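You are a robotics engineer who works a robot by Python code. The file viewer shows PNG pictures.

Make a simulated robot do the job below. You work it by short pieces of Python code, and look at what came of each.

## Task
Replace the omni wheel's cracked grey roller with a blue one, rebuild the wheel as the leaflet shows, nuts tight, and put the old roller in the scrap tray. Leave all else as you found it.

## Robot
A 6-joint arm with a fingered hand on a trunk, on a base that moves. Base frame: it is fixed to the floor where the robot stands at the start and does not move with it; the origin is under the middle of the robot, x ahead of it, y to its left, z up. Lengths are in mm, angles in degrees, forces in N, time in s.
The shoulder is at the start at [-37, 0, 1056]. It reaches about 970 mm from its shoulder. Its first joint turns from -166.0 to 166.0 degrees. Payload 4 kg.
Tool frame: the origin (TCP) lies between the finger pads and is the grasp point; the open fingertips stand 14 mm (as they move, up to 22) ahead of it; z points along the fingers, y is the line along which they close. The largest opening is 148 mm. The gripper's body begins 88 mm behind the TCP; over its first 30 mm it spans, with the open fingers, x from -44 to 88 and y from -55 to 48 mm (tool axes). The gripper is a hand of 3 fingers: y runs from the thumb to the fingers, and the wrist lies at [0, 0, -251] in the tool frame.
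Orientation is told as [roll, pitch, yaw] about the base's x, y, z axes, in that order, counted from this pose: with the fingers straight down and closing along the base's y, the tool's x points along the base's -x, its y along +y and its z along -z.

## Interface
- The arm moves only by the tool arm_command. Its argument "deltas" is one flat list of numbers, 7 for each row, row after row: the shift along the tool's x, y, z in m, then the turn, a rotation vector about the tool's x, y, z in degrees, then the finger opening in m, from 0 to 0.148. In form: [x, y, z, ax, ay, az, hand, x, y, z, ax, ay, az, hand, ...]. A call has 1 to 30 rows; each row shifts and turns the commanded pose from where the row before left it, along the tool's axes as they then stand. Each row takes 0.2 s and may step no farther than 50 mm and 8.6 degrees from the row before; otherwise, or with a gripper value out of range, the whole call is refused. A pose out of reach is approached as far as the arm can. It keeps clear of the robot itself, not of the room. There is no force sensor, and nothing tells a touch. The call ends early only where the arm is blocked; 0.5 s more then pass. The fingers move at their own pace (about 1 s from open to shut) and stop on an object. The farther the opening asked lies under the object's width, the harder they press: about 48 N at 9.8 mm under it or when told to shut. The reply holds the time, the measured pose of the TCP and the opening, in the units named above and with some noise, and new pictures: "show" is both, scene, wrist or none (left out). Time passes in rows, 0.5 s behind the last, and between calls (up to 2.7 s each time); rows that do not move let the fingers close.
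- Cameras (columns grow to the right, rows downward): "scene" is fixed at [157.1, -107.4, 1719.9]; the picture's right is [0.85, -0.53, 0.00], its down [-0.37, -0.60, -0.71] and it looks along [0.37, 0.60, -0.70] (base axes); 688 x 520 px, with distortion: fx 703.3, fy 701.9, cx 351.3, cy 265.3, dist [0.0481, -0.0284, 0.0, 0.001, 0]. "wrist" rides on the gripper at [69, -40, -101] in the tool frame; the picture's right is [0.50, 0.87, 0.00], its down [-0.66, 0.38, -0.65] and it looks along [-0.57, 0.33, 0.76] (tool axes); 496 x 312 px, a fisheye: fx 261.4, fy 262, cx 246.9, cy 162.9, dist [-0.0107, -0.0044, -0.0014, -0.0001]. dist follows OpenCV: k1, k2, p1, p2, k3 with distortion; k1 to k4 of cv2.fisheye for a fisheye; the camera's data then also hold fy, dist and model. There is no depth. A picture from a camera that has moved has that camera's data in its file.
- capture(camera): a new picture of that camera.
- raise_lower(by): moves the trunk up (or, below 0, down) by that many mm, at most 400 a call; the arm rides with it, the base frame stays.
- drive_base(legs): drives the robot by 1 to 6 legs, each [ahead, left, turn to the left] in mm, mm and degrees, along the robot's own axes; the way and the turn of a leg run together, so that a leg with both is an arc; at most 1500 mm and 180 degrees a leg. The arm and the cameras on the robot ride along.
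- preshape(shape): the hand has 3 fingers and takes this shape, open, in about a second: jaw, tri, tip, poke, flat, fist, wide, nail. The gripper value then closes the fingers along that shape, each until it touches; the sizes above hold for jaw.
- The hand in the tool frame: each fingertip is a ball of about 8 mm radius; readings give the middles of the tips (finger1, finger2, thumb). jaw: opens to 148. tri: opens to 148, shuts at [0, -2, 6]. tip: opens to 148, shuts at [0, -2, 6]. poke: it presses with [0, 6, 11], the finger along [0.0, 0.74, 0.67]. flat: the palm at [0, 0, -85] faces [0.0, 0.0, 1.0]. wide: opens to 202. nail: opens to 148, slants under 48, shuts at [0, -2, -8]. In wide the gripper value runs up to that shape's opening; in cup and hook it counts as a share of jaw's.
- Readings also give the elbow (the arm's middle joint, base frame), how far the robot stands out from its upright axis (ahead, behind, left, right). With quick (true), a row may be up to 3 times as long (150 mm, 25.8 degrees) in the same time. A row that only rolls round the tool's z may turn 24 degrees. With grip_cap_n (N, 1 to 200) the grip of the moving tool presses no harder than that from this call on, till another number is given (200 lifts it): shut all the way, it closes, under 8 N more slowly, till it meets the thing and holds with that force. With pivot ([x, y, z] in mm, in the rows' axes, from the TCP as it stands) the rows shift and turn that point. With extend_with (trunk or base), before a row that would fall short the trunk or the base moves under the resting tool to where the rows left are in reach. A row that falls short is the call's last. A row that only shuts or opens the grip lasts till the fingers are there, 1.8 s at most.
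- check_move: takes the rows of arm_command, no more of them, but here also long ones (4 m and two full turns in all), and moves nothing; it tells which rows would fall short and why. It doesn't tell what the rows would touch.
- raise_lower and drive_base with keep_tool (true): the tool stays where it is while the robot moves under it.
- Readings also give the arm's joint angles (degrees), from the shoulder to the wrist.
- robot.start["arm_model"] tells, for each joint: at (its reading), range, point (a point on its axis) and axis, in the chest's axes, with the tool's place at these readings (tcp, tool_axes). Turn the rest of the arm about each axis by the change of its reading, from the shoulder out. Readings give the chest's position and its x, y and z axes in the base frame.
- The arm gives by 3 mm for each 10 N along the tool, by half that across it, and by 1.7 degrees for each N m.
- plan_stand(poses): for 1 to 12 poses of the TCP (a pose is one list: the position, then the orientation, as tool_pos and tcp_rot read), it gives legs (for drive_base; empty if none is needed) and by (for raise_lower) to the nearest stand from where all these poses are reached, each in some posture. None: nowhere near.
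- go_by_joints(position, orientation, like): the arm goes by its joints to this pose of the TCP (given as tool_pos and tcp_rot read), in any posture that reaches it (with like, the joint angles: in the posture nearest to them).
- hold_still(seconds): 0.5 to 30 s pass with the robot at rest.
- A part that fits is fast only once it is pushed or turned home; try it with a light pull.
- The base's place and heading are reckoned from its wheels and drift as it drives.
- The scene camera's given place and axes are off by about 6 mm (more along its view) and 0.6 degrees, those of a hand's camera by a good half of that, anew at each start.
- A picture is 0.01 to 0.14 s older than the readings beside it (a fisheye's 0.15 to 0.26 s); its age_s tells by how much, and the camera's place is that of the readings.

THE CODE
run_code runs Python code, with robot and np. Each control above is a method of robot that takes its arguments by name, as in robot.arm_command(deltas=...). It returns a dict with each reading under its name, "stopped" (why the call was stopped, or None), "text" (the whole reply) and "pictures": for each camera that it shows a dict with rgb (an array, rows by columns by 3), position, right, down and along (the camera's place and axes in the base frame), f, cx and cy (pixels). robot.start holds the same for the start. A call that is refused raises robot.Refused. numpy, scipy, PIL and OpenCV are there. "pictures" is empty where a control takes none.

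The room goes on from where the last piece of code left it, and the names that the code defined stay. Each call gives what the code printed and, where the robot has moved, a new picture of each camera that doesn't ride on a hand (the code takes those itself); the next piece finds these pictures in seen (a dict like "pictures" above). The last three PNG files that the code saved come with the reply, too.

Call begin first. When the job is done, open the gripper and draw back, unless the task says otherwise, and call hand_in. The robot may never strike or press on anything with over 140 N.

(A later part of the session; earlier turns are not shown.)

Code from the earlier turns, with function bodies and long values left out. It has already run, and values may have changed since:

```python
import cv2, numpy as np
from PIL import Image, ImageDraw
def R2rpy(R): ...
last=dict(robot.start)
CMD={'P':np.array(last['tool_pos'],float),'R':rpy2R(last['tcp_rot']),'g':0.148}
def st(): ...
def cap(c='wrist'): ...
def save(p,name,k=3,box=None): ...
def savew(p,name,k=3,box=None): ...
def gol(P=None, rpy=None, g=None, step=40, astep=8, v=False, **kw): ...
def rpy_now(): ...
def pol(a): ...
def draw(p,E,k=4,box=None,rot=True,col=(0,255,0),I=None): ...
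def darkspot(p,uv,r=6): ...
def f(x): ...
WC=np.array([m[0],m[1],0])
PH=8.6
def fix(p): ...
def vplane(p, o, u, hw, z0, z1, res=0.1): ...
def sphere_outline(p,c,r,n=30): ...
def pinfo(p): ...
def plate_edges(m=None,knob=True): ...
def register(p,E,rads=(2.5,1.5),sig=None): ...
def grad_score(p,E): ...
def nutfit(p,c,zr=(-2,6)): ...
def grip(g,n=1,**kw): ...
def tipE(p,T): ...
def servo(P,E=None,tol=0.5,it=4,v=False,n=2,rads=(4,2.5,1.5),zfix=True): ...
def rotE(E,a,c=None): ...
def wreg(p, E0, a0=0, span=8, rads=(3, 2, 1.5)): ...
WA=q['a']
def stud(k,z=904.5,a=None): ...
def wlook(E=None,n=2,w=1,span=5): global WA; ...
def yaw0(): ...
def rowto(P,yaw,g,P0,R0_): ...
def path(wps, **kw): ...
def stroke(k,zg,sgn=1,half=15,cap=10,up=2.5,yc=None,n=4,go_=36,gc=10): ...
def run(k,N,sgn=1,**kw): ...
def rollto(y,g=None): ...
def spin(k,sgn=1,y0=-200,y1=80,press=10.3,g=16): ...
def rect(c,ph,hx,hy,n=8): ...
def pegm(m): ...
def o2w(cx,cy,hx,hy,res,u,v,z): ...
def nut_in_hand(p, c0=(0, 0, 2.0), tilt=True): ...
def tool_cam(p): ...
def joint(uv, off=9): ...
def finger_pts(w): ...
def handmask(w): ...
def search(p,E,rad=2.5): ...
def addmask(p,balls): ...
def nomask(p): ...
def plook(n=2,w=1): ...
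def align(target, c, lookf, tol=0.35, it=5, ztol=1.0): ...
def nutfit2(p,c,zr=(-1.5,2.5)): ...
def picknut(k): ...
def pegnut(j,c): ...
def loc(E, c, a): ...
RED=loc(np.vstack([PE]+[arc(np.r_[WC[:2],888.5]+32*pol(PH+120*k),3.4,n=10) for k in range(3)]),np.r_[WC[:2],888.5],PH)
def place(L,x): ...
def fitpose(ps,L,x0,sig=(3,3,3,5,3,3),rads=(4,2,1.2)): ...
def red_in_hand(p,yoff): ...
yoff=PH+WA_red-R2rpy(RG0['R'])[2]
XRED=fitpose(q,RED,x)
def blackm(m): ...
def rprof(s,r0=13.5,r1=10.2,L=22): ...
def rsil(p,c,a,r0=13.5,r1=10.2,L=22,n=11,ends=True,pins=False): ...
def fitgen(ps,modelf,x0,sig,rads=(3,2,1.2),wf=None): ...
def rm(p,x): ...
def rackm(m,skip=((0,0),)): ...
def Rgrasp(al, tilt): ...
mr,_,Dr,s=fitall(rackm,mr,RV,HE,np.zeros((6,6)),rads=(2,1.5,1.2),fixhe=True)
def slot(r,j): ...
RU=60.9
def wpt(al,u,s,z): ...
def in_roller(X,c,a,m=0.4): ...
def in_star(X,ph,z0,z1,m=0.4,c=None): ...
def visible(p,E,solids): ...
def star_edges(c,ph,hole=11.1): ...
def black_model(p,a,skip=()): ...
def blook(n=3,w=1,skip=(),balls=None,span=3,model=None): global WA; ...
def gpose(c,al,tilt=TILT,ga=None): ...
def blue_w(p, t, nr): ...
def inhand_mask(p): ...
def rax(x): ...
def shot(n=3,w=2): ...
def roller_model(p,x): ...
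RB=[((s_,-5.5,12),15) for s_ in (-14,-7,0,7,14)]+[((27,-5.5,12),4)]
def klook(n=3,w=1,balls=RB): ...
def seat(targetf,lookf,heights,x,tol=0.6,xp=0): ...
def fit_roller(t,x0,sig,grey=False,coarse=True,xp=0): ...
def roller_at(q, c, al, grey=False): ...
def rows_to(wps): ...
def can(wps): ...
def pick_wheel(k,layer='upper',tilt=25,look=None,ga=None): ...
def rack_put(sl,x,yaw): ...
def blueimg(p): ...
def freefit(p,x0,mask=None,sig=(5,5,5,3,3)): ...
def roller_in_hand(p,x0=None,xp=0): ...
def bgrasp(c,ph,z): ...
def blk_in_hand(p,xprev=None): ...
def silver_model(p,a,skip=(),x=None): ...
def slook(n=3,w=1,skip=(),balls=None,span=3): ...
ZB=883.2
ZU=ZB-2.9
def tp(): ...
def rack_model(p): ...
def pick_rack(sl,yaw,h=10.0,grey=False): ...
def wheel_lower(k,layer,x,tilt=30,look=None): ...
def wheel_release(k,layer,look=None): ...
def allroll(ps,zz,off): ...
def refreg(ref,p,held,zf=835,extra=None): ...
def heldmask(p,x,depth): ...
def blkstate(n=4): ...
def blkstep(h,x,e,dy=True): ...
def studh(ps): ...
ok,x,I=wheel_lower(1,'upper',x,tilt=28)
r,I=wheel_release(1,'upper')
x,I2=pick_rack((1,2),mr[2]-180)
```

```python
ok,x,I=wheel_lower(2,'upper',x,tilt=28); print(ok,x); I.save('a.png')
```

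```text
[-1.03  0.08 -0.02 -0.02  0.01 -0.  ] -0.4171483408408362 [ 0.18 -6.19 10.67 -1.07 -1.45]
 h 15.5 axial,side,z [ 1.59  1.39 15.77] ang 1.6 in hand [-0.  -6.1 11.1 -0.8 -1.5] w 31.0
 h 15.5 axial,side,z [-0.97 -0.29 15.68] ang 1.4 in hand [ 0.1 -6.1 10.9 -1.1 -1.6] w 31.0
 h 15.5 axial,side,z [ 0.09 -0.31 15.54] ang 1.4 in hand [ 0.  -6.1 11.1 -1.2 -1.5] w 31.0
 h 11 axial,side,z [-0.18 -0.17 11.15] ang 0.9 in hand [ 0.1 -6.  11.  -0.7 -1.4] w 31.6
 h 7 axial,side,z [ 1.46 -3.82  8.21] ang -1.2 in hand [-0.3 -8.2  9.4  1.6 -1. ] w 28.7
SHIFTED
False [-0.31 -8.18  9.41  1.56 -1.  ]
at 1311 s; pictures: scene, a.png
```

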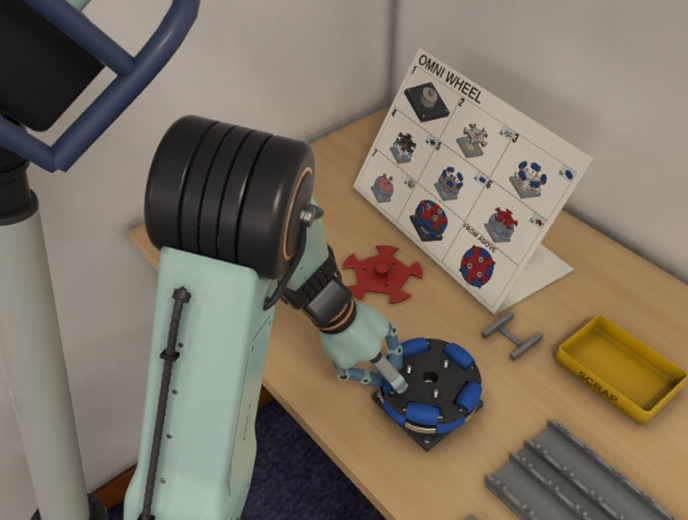

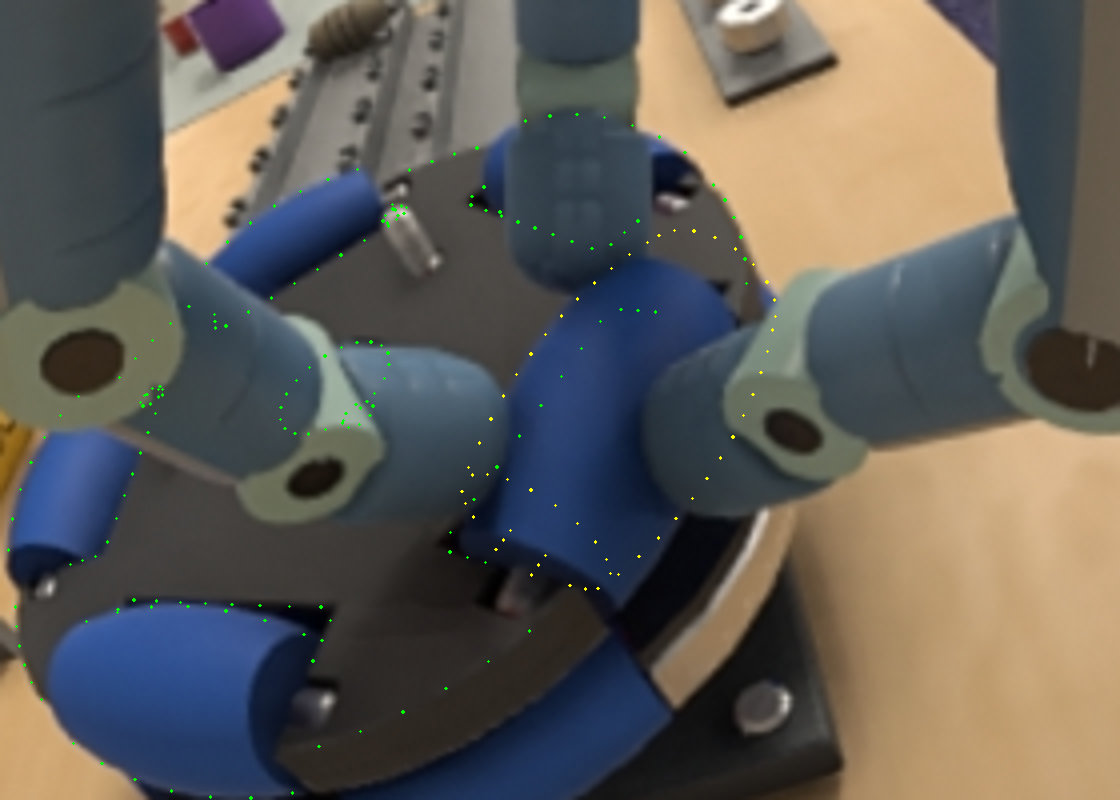

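```python
q=blook(balls=RB,span=1); al=PH+WA+72*2
r,I=roller_at(q,wpt(al,RU,0,ZU),al+90); print(r,last['grip_width'],last['fingertips']); I.save('a.png')
```

```text
[-0.87  0.86  3.12  2.8  -4.61] 27.3 [[12.2, 9.6, 2.7], [-17.7, 9.1, 5.4], [0.1, -17.8, 4.0]]
at 1311 s; pictures: scene, a.png
```

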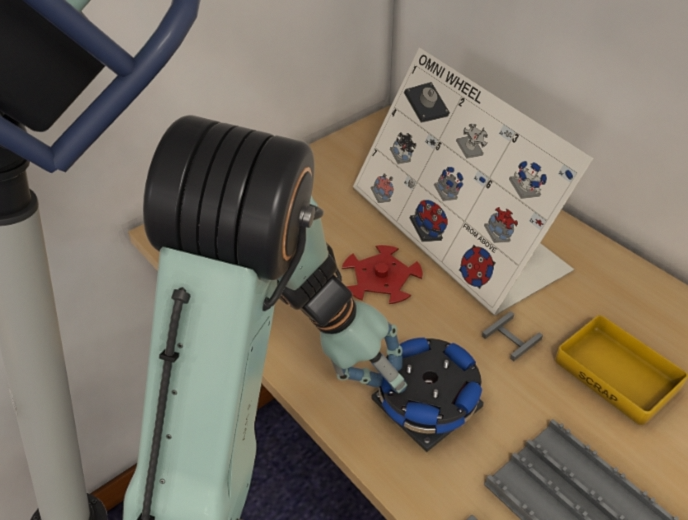

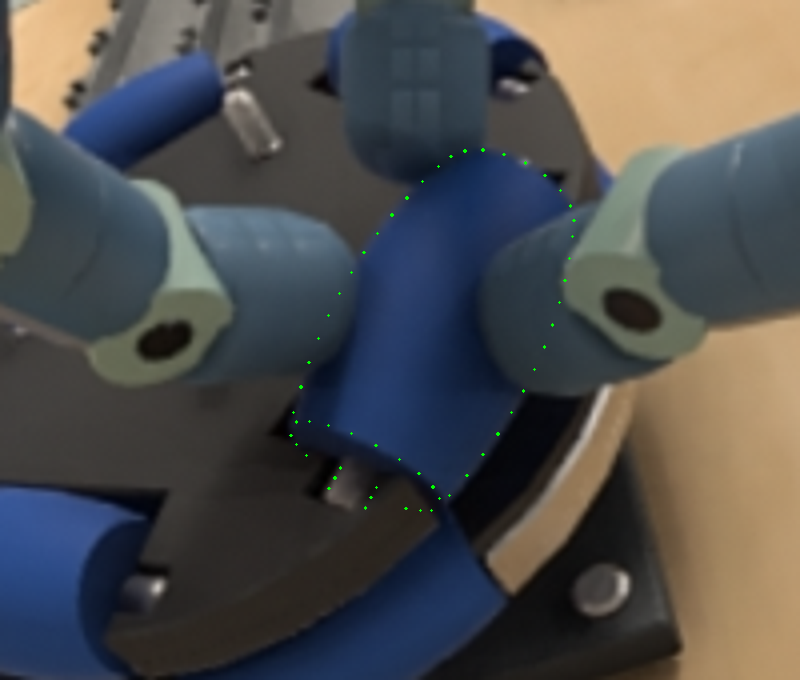

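```python
gol(CMD['P']+[0,0,-2.5],step=2)
q=blook(balls=RB,span=1); al=PH+WA+72*2
r,I=roller_at(q,wpt(al,RU,0,ZU),al+90); print(r,last['grip_width'],last['fingertips']); I.save('a.png')
```

```text
[-0.9   0.91  1.88  1.37 -4.2 ] 26.5 [[11.7, 10.5, 3.4], [-17.7, 9.1, 5.4], [0.1, -17.8, 4.0]]
at 1312 s; pictures: scene, a.png
```

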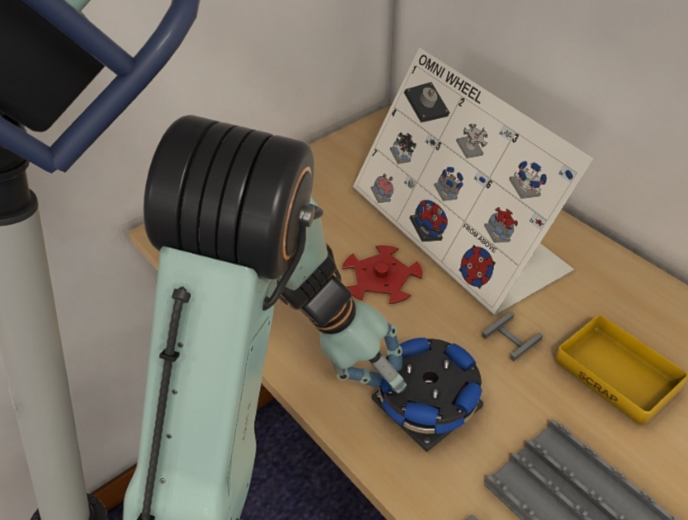

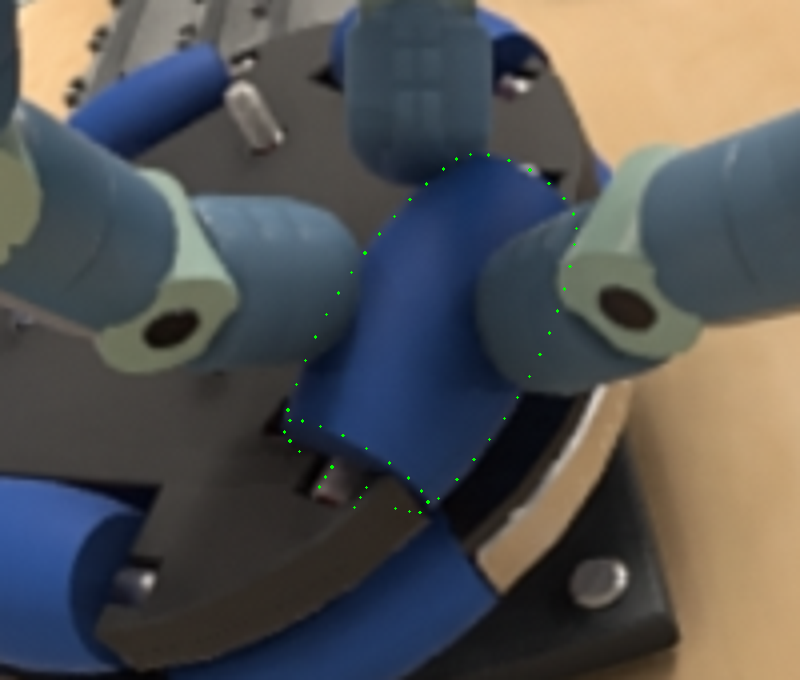

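```python
p=shot(6); save(p,'a.png',9,(205,50,315,175)); s=cap('scene'); save(s,'b.png',8,(360,320,470,420))
```

```text
at 1313 s; pictures: scene, a.png, b.png
```

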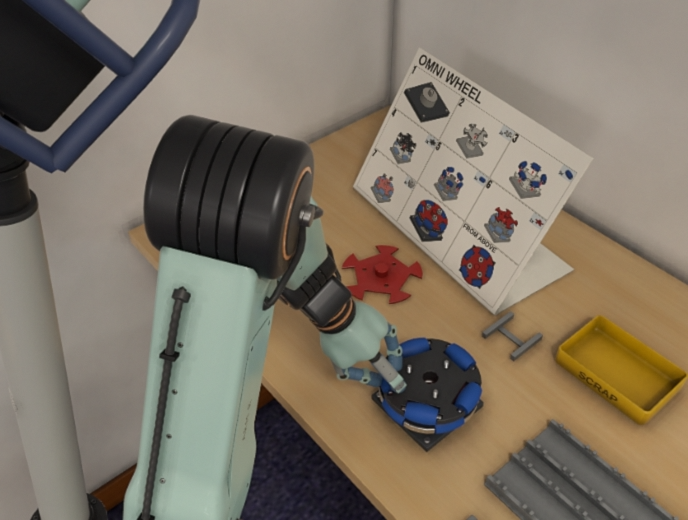

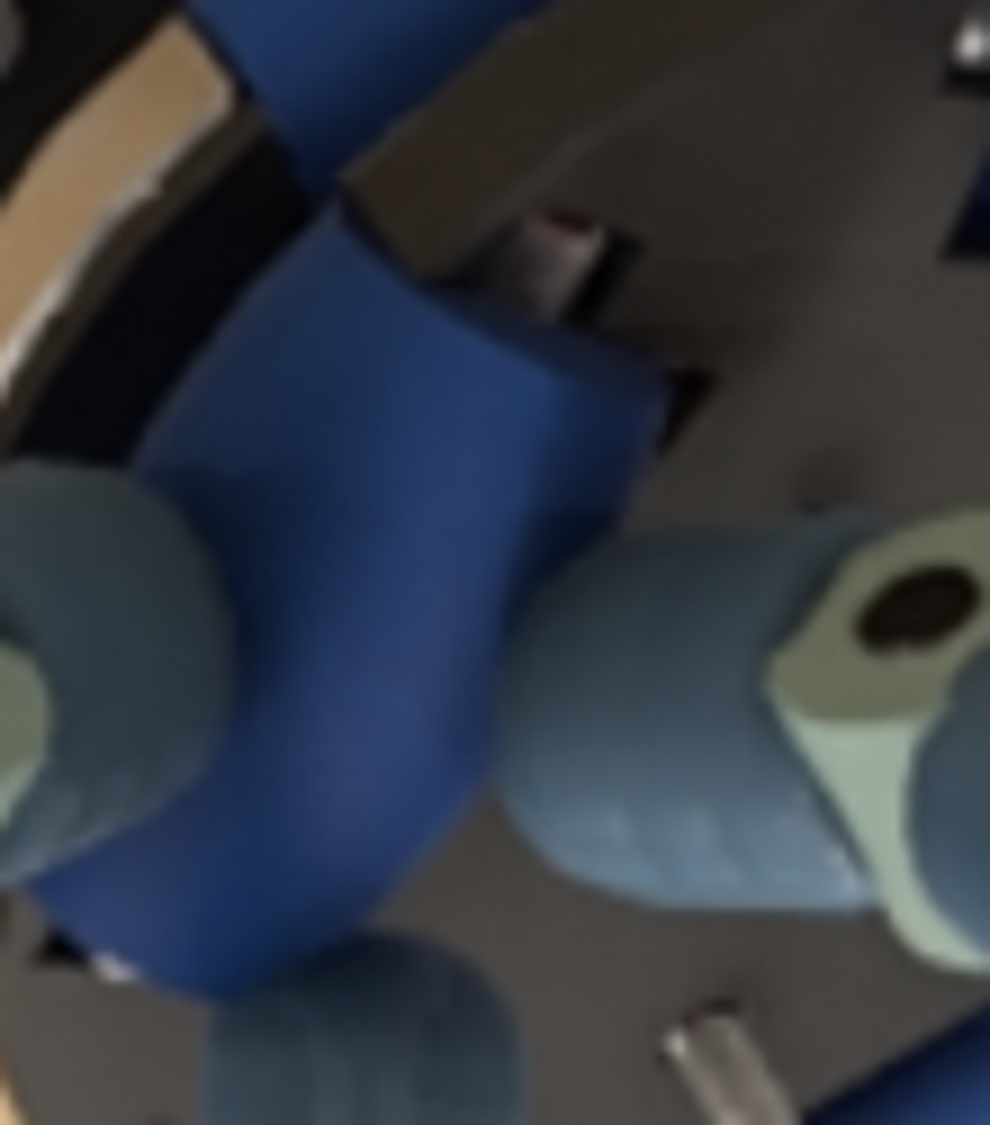

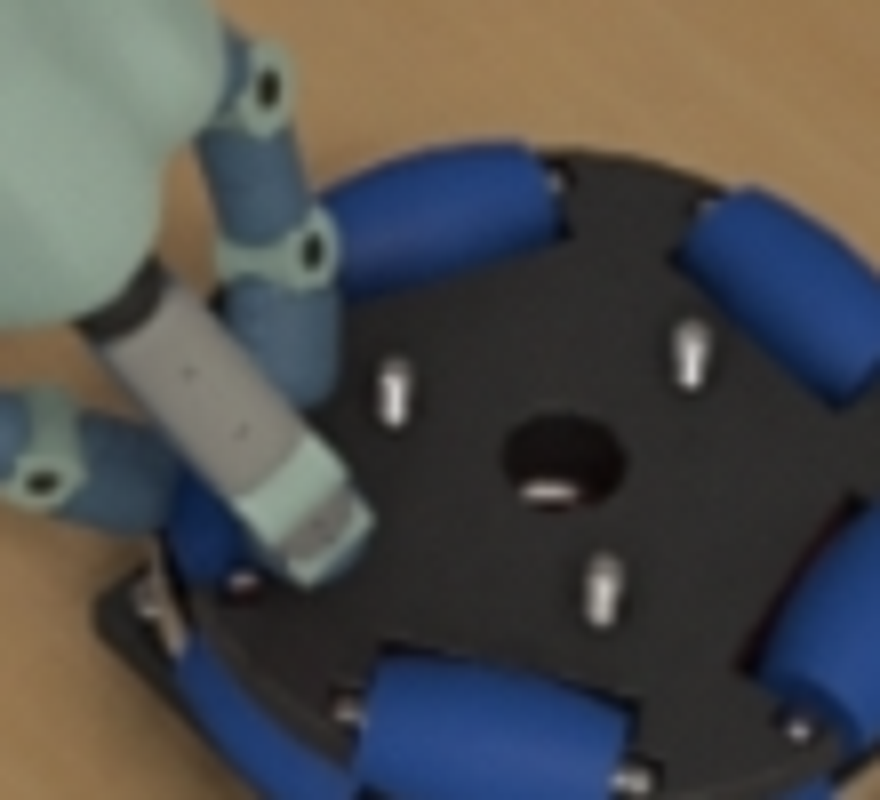

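```python
r,I=wheel_release(2,'upper'); I.save('a.png'); print(rpy_now())
```

```text
seated [-0.99 -0.77  0.62  0.37  0.49]
[   0.      0.   -117.82]
at 1317 s; pictures: scene, a.png
```

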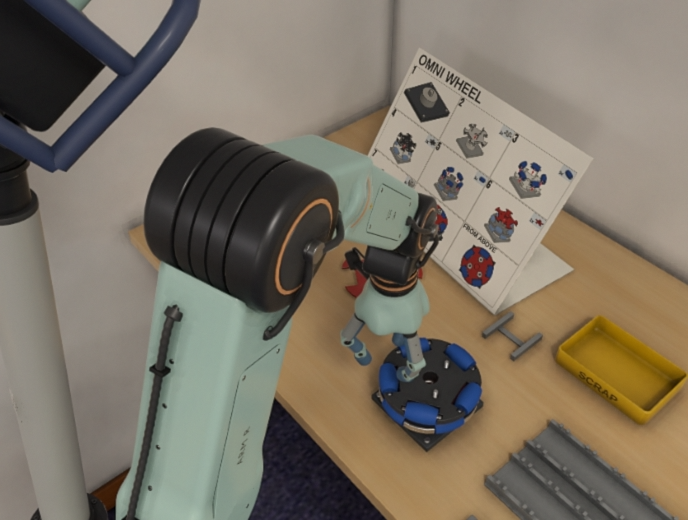

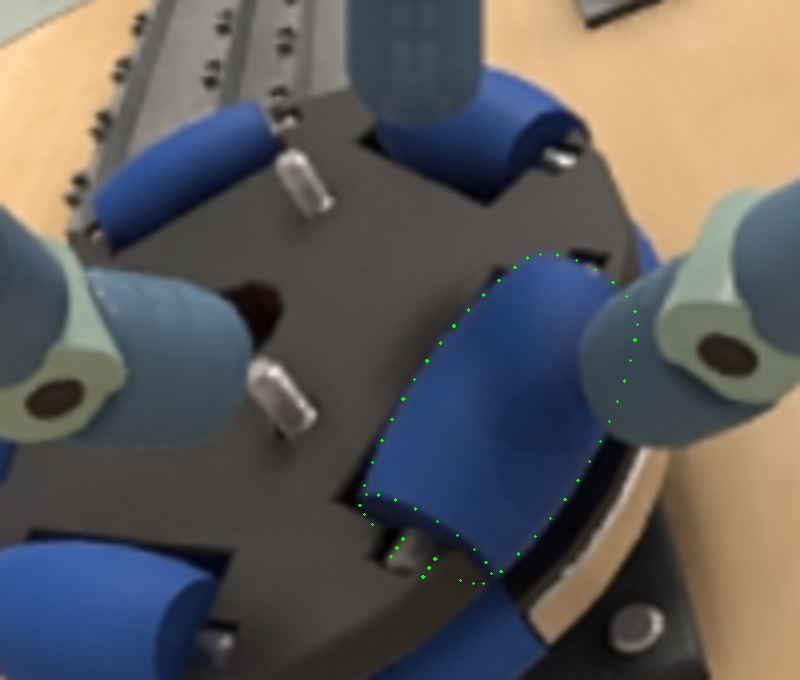

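```python
ps=[]
for yw in (-200,-140,-81,-20):
    gol(np.r_[WC[:2],945],[0,0,yw],g=70); ps.append(blook(4))
    print(ps[-1]['d'].round(2),WA)
print(allroll(ps,ZU,0).round(1))
ims=[draw(q,np.zeros((0,6))+0 if False else q['E'][:1],3,(130,40,370,260)) for q in ps]
W=Image.new('RGB',(1440,1320))
for i,I in enumerate(ims): W.paste(I,((i%2)*720,(i//2)*660))
W.save('a.png')
```

```text
[-0.36  0.53  0.69  0.    0.02  0.  ] -2.438787299901618
[-0.16  0.65 -0.09 -0.03  0.03  0.  ] -2.727755971442218
[-0.53  1.75  0.84  0.    0.03 -0.  ] -2.4495948945688406
[-0.23  0.05  0.63  0.    0.02  0.  ] -2.4097989065442325
[[ 0.4  0.3  0.3 -0.2  0.4]
 [-0.  -0.3  0.4 -0.4 -0.6]
 [-0.9 -0.2  0.1  0.2 -0.2]
 [-0.2 -0.   0.  -0.6 -0.3]
 [ 0.5  0.2 -0.1 -0.1  0.2]]
at 1327 s; pictures: scene, a.png
```

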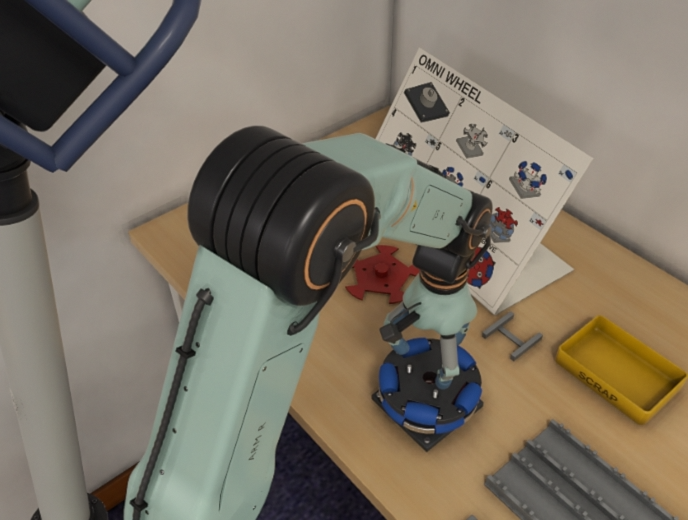

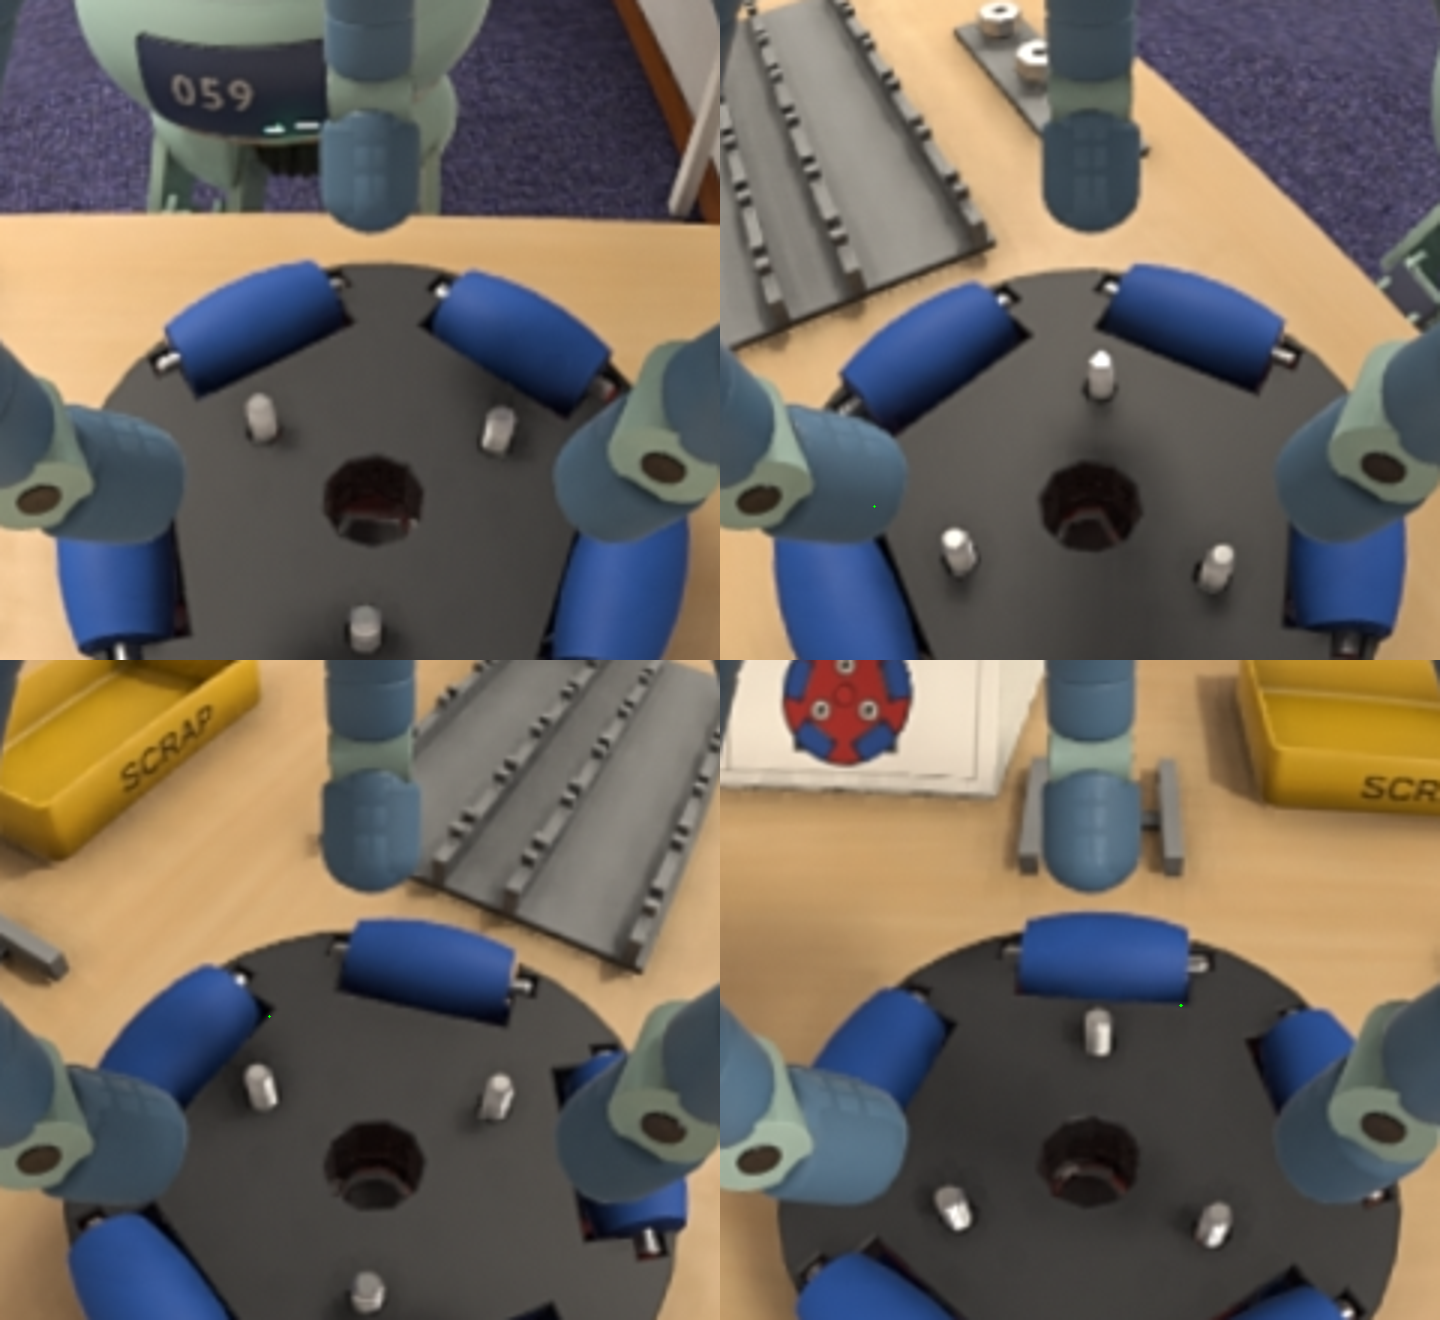

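```python
print(ZU,ZB,XRED,yoff, RED.shape)
gol(np.r_[WC[:2],945],[0,0,yaw0()-60],g=32); gol(np.r_[WC[:2],919],step=8)
q=blook(4); gol(np.r_[WC[:2],919],step=2)
REFS=[blook(6) for i in range(2)]; REF=REFS[-1]; WA_ref=WA
for q in REFS: print(q['d'].round(2),q['P'],q['a'])
draw(REF,REF['E'],3,(60,0,440,312)).save('a.png')
gol(np.r_[WC[:2],950],step=15)
```

```text
880.3000000000001 883.2 [658.54 615.05 822.71  12.02   0.     0.12] 89.42657780608197 (150, 6)
[-0.85  1.26  1.78 -0.01  0.02 -0.  ] [565.97 352.06 918.8 ] -2.3303924309049564
[-0.87  1.32  1.75 -0.    0.02 -0.  ] [565.96 352.12 918.77] -2.342519142718991
at 1333 s; pictures: scene, a.png
```

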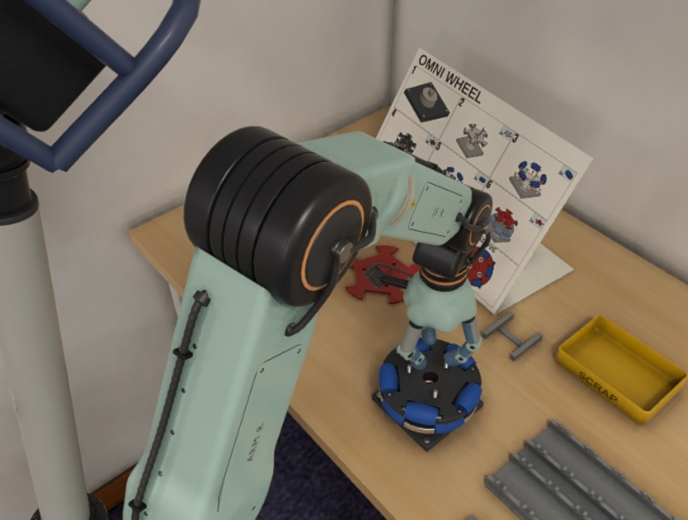

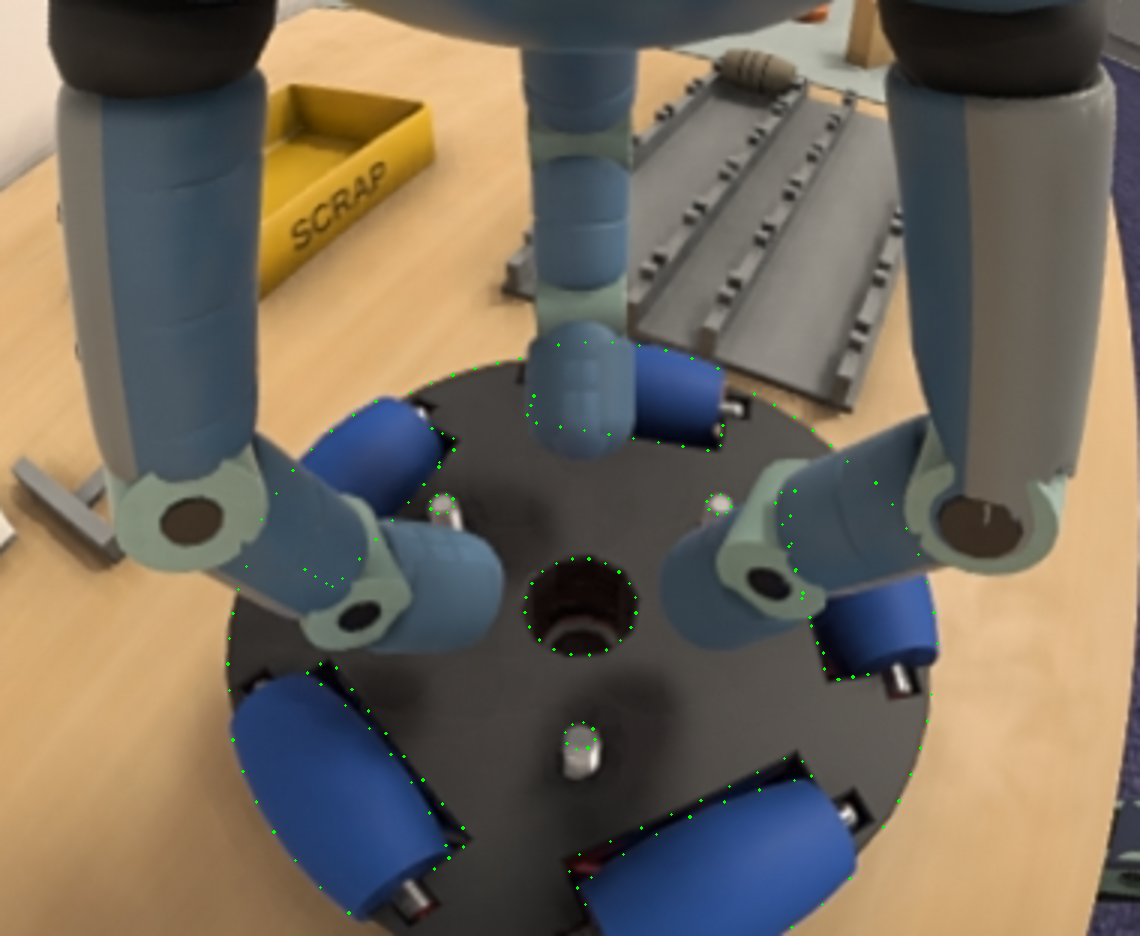

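```python
gol(np.r_[XRED[:2],950],[0,0,XRED[3]-90],g=40,step=30)
gol(np.r_[XRED[:2],XRED[2]+40],step=20)
p=shot(4); x=fitpose(p,RED,XRED); print(x,p['P'])
gol(np.r_[x[:2],x[2]+24],[0,0,x[3]-90],step=8)
p=shot(4); x=fitpose(p,RED,x); print(x,p['P'],R2rpy(p['R']))
draw(p,place(RED,x),3,(60,0,440,312)).save('a.png'); XR2=x
```

```text
[658.55 616.03 822.79  11.97   0.04   0.14] [658.29 615.36 862.65]
[658.72 615.45 823.17  12.02  -0.01   0.15] [659.89 616.27 847.17] [  0.07   0.13 -77.86]
at 1339 s; pictures: scene, a.png
```

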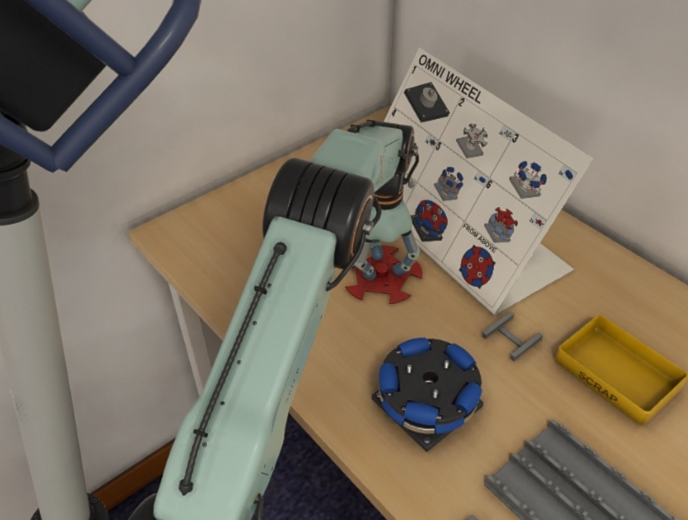

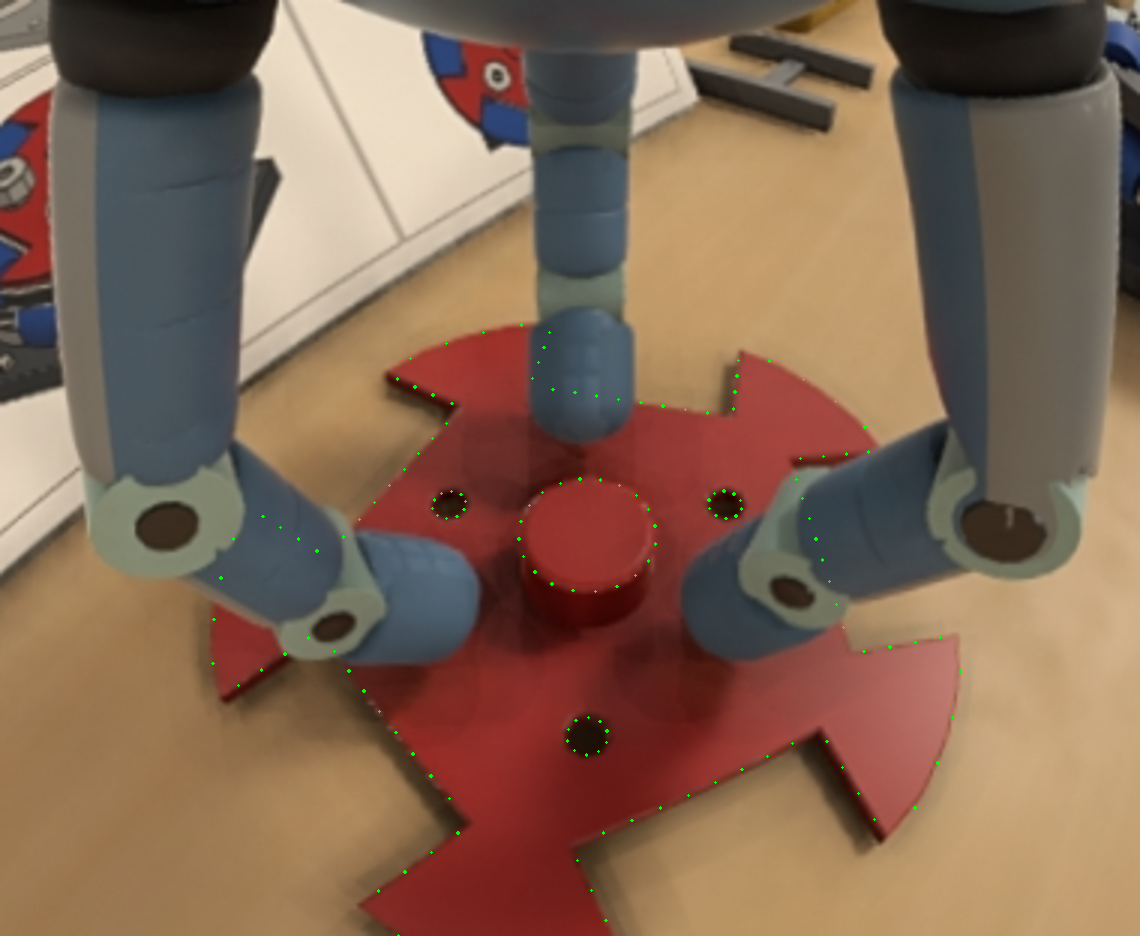

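```python
x=XR2
gol(np.r_[x[:2],x[2]+17],step=4)
for i in range(3):
    p=shot(2,1); x=fitpose(p,RED,x); e=np.r_[x[:2],x[2]+15.8]-p['P']; print(e)
    if np.abs(e).max()<0.6: break
    gol(CMD['P']+e*0.8)
grip(10,3,grip_cap_n=18); print(last['grip_width'],last['fingertips'])
p=shot(2,1); x=fitpose(p,RED,x); print(x,p['P'])
gol(CMD['P']+[0,0,12],step=2); p=shot(4); yoff=x[3]-R2rpy(p['R'])[2]; x=red_in_hand(p,yoff); print(x,p['P'],x[:3]-p['P'],yoff,last['grip_width'])
draw(p,place(RED,x),3,(60,0,440,312)).save('a.png')
```

```text
[-1.23 -0.83 -1.16]
[-0.75 -0.28 -1.14]
[ 0.1   0.37 -1.46]
22.2 [[15.0, 7.9, 5.5], [-14.6, 7.7, 4.7], [-0.1, -16.5, 4.8]]
[658.73 615.64 822.98  12.1   -0.06   0.12] [658.95 615.46 838.88]
[657.68 615.54 833.43  12.51   0.12   0.13] [658.45 614.89 848.59] [ -0.76   0.65 -15.16] 89.98067675516296 22.2
at 1345 s; pictures: scene, a.png
```

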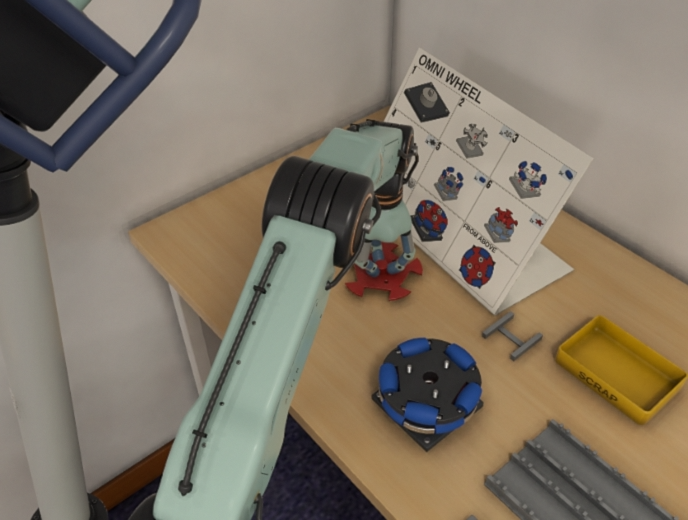

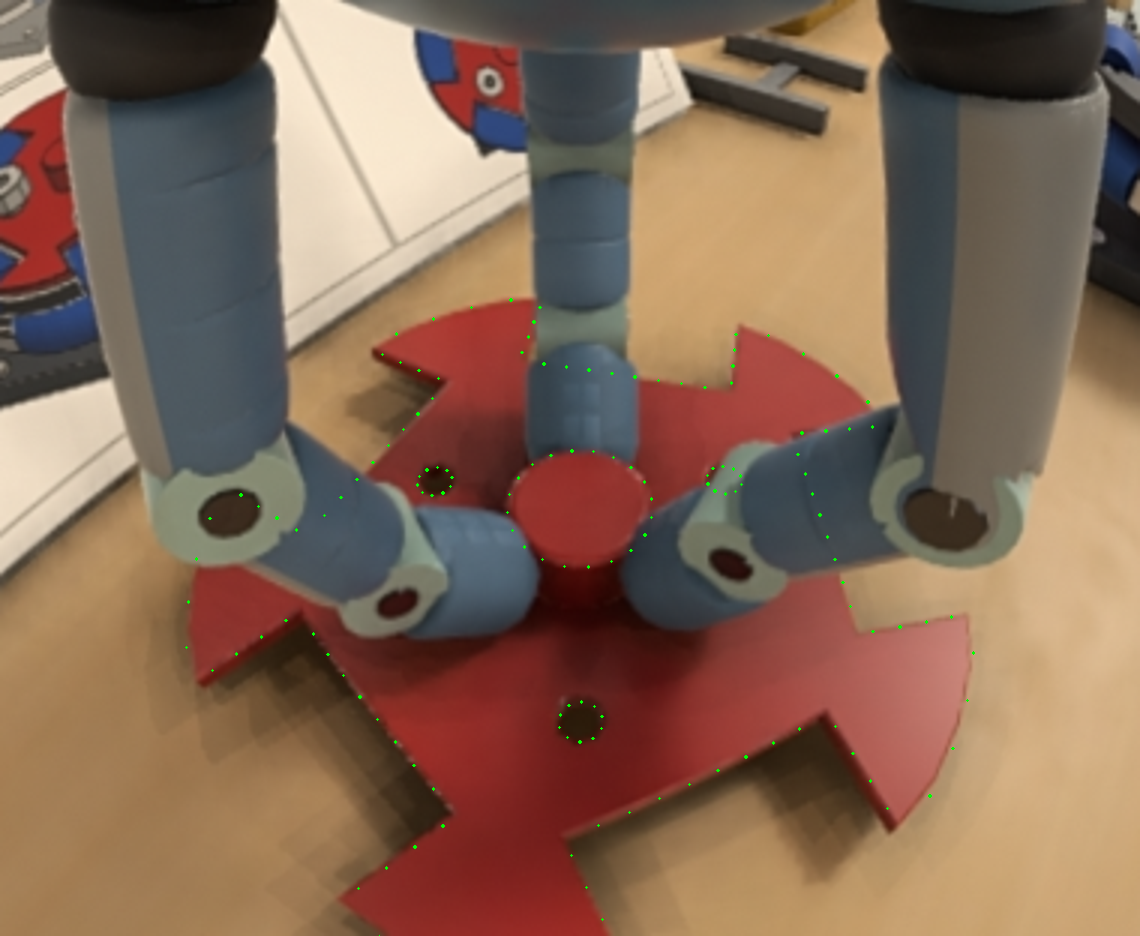

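```python
gol(np.r_[CMD['P'][:2]+[-8,-5],880],step=10); gol(np.r_[CMD['P'][:2],945],step=15)
gol(np.r_[WC[:2],945],[0,0,PH+WA_ref-yoff],step=20)
gol(np.r_[WC[:2],926],step=6)
def redstate(n=4):
    p=shot(n,1); x=red_in_hand(p,yoff); q=refreg(REF,p,heldmask(p,x,25)); x=red_in_hand(q,yoff); CMD['P']=q['P'].copy()
    B=place(np.array([np.r_[32*pol(120*k)+[0,0,-4],1,0,0] for k in range(3)]),x)[:,:3]; e=B-np.array([stud(k,ZB+12.2,WA_ref) for k in range(3)])
    print('hand d',q['d'].round(2),len(q['X']),'res %.2f'%q['res'],'| plate',x.round(2),'in hand',(x[:3]-q['P']).round(1),'\n   holes-studs',e.round(1).tolist())
    return q,x,e
def redstep(h,x,e,dy=True):
    m_=e.mean(0); r=rpy_now()
    if dy: r[2]-=x[3]-(PH+WA_ref)
    gol(CMD['P']-[m_[0],m_[1],m_[2]-h],r,step=1.5); return redstate()
q,x,e=redstate()
def showred(q,x,name='a.png'):
    I=draw(q,place(RED,x),3,(60,0,440,312)); I=draw(q,REF['E'],3,(60,0,440,312),col=(255,255,0),I=I); I.save(name)
showred(q,x)
```

```text
hand d [-1.52  0.66  0.13  0.03 -0.05 -0.05] 49 res 0.16 | plate [564.2  354.02 910.27   5.92  -0.25   0.39] in hand [ -0.5   0.4 -15.3] 
   holes-studs [[-1.4, 1.5, 10.6], [-1.2, 1.8, 10.9], [-1.6, 1.8, 11.1]]
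at 1353 s; pictures: scene, a.png
```

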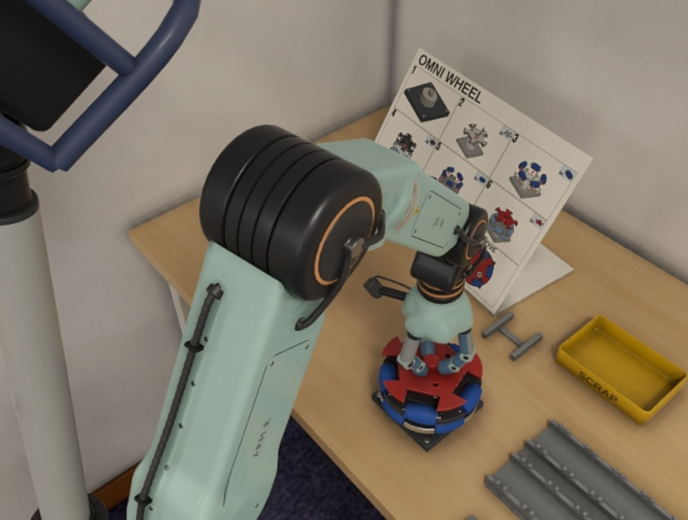

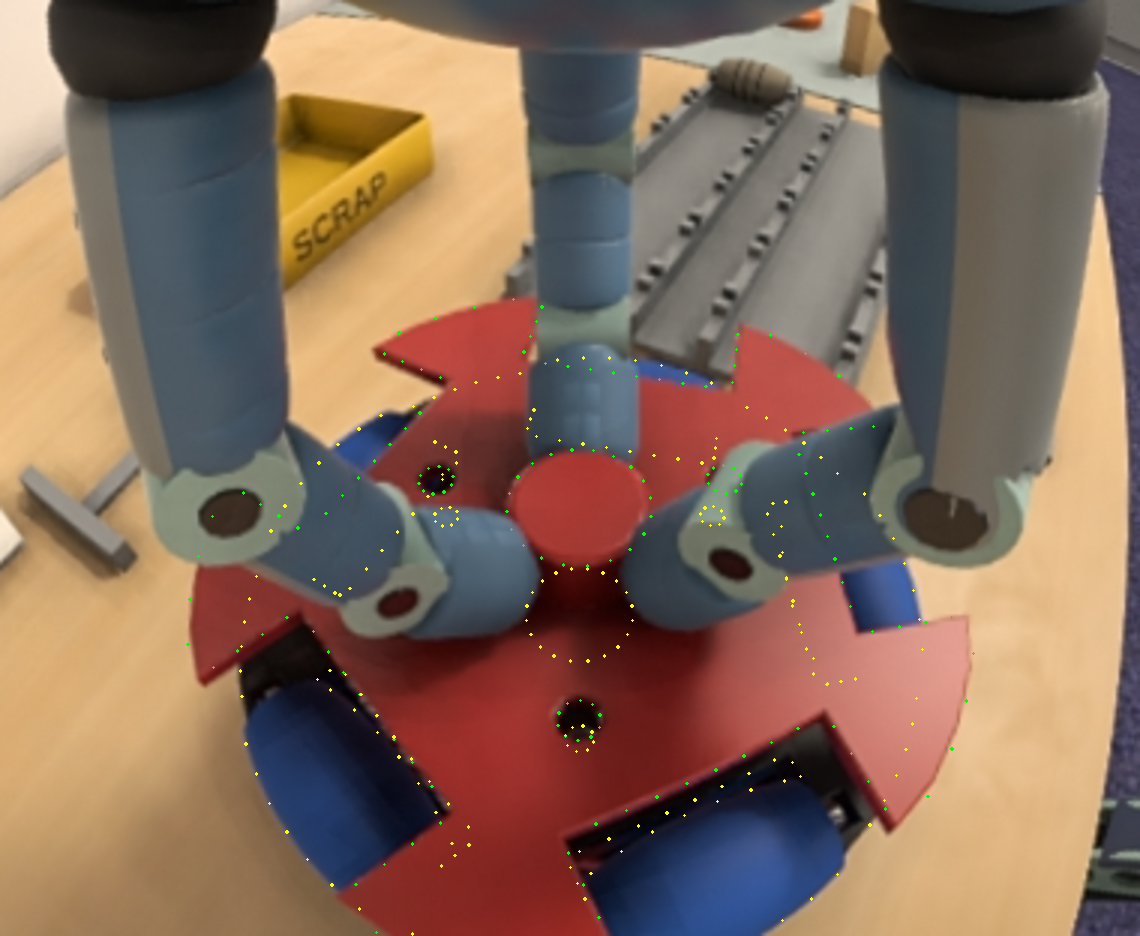

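```python
q,x,e=redstep(6,x,e)
q,x,e=redstep(3,x,e)
q,x,e=redstep(1.5,x,e)
for i in range(3):
    if np.abs(e[:,:2]).max()<0.45: break
    q,x,e=redstep(1.5,x,e)
showred(q,x); savew(q,'b.png',9,(200,200,305,280)) if False else None
draw(q,np.vstack([place(RED,x),REF['E']])[:1],9,(200,200,305,280)).save('b.png')
```

```text
hand d [-0.54  1.05  0.91  0.02 -0.05  0.02] 49 res 0.11 | plate [565.54 351.71 905.86   6.48  -0.29   0.27] in hand [ -0.5   0.5 -15.3] 
   holes-studs [[-0.1, -0.5, 6.3], [-0.2, -0.7, 6.4], [0.1, -0.7, 6.7]]
hand d [-1.26  0.66  0.4   0.07  0.02  0.01] 49 res 0.10 | plate [565.55 352.76 901.99   6.55  -0.27   0.19] in hand [ -0.4   0.4 -15.4] 
   holes-studs [[-0.1, 0.6, 2.5], [-0.2, 0.3, 2.5], [0.1, 0.4, 2.8]]
hand d [-0.39  0.96  0.29  0.05  0.01  0.05] 49 res 0.10 | plate [564.98 351.95 901.03   6.    -0.31   0.3 ] in hand [ -0.5   0.5 -15.3] 
   holes-studs [[-0.6, -0.5, 1.4], [-0.5, -0.3, 1.6], [-0.7, -0.3, 1.9]]
hand d [-0.72  0.56  0.49  0.08  0.05  0.02] 49 res 0.11 | plate [566.53 352.35 900.46   6.08  -0.12   0.26] in hand [ -0.3   0.4 -15.6] 
   holes-studs [[1.0, -0.1, 0.9], [1.0, 0.1, 1.1], [0.9, 0.1, 1.2]]
hand d [-0.79  1.21  0.1  -0.04 -0.    0.02] 49 res 0.11 | plate [567.02 352.37 901.3    6.1   -0.07   0.74] in hand [ -0.1   0.3 -15.6] 
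   holes-studs [[1.4, -0.0, 1.5], [1.5, 0.1, 2.1], [1.3, 0.1, 2.1]]
hand d [-0.21  0.92  1.09 -0.03 -0.01 -0.04] 49 res 0.10 | plate [564.67 352.58 900.9    6.08  -0.04   0.73] in hand [ -0.2   0.4 -15.6] 
   holes-studs [[-0.9, 0.2, 1.1], [-0.9, 0.3, 1.7], [-1.0, 0.3, 1.7]]
at 1358 s; pictures: scene, a.png, b.png
```

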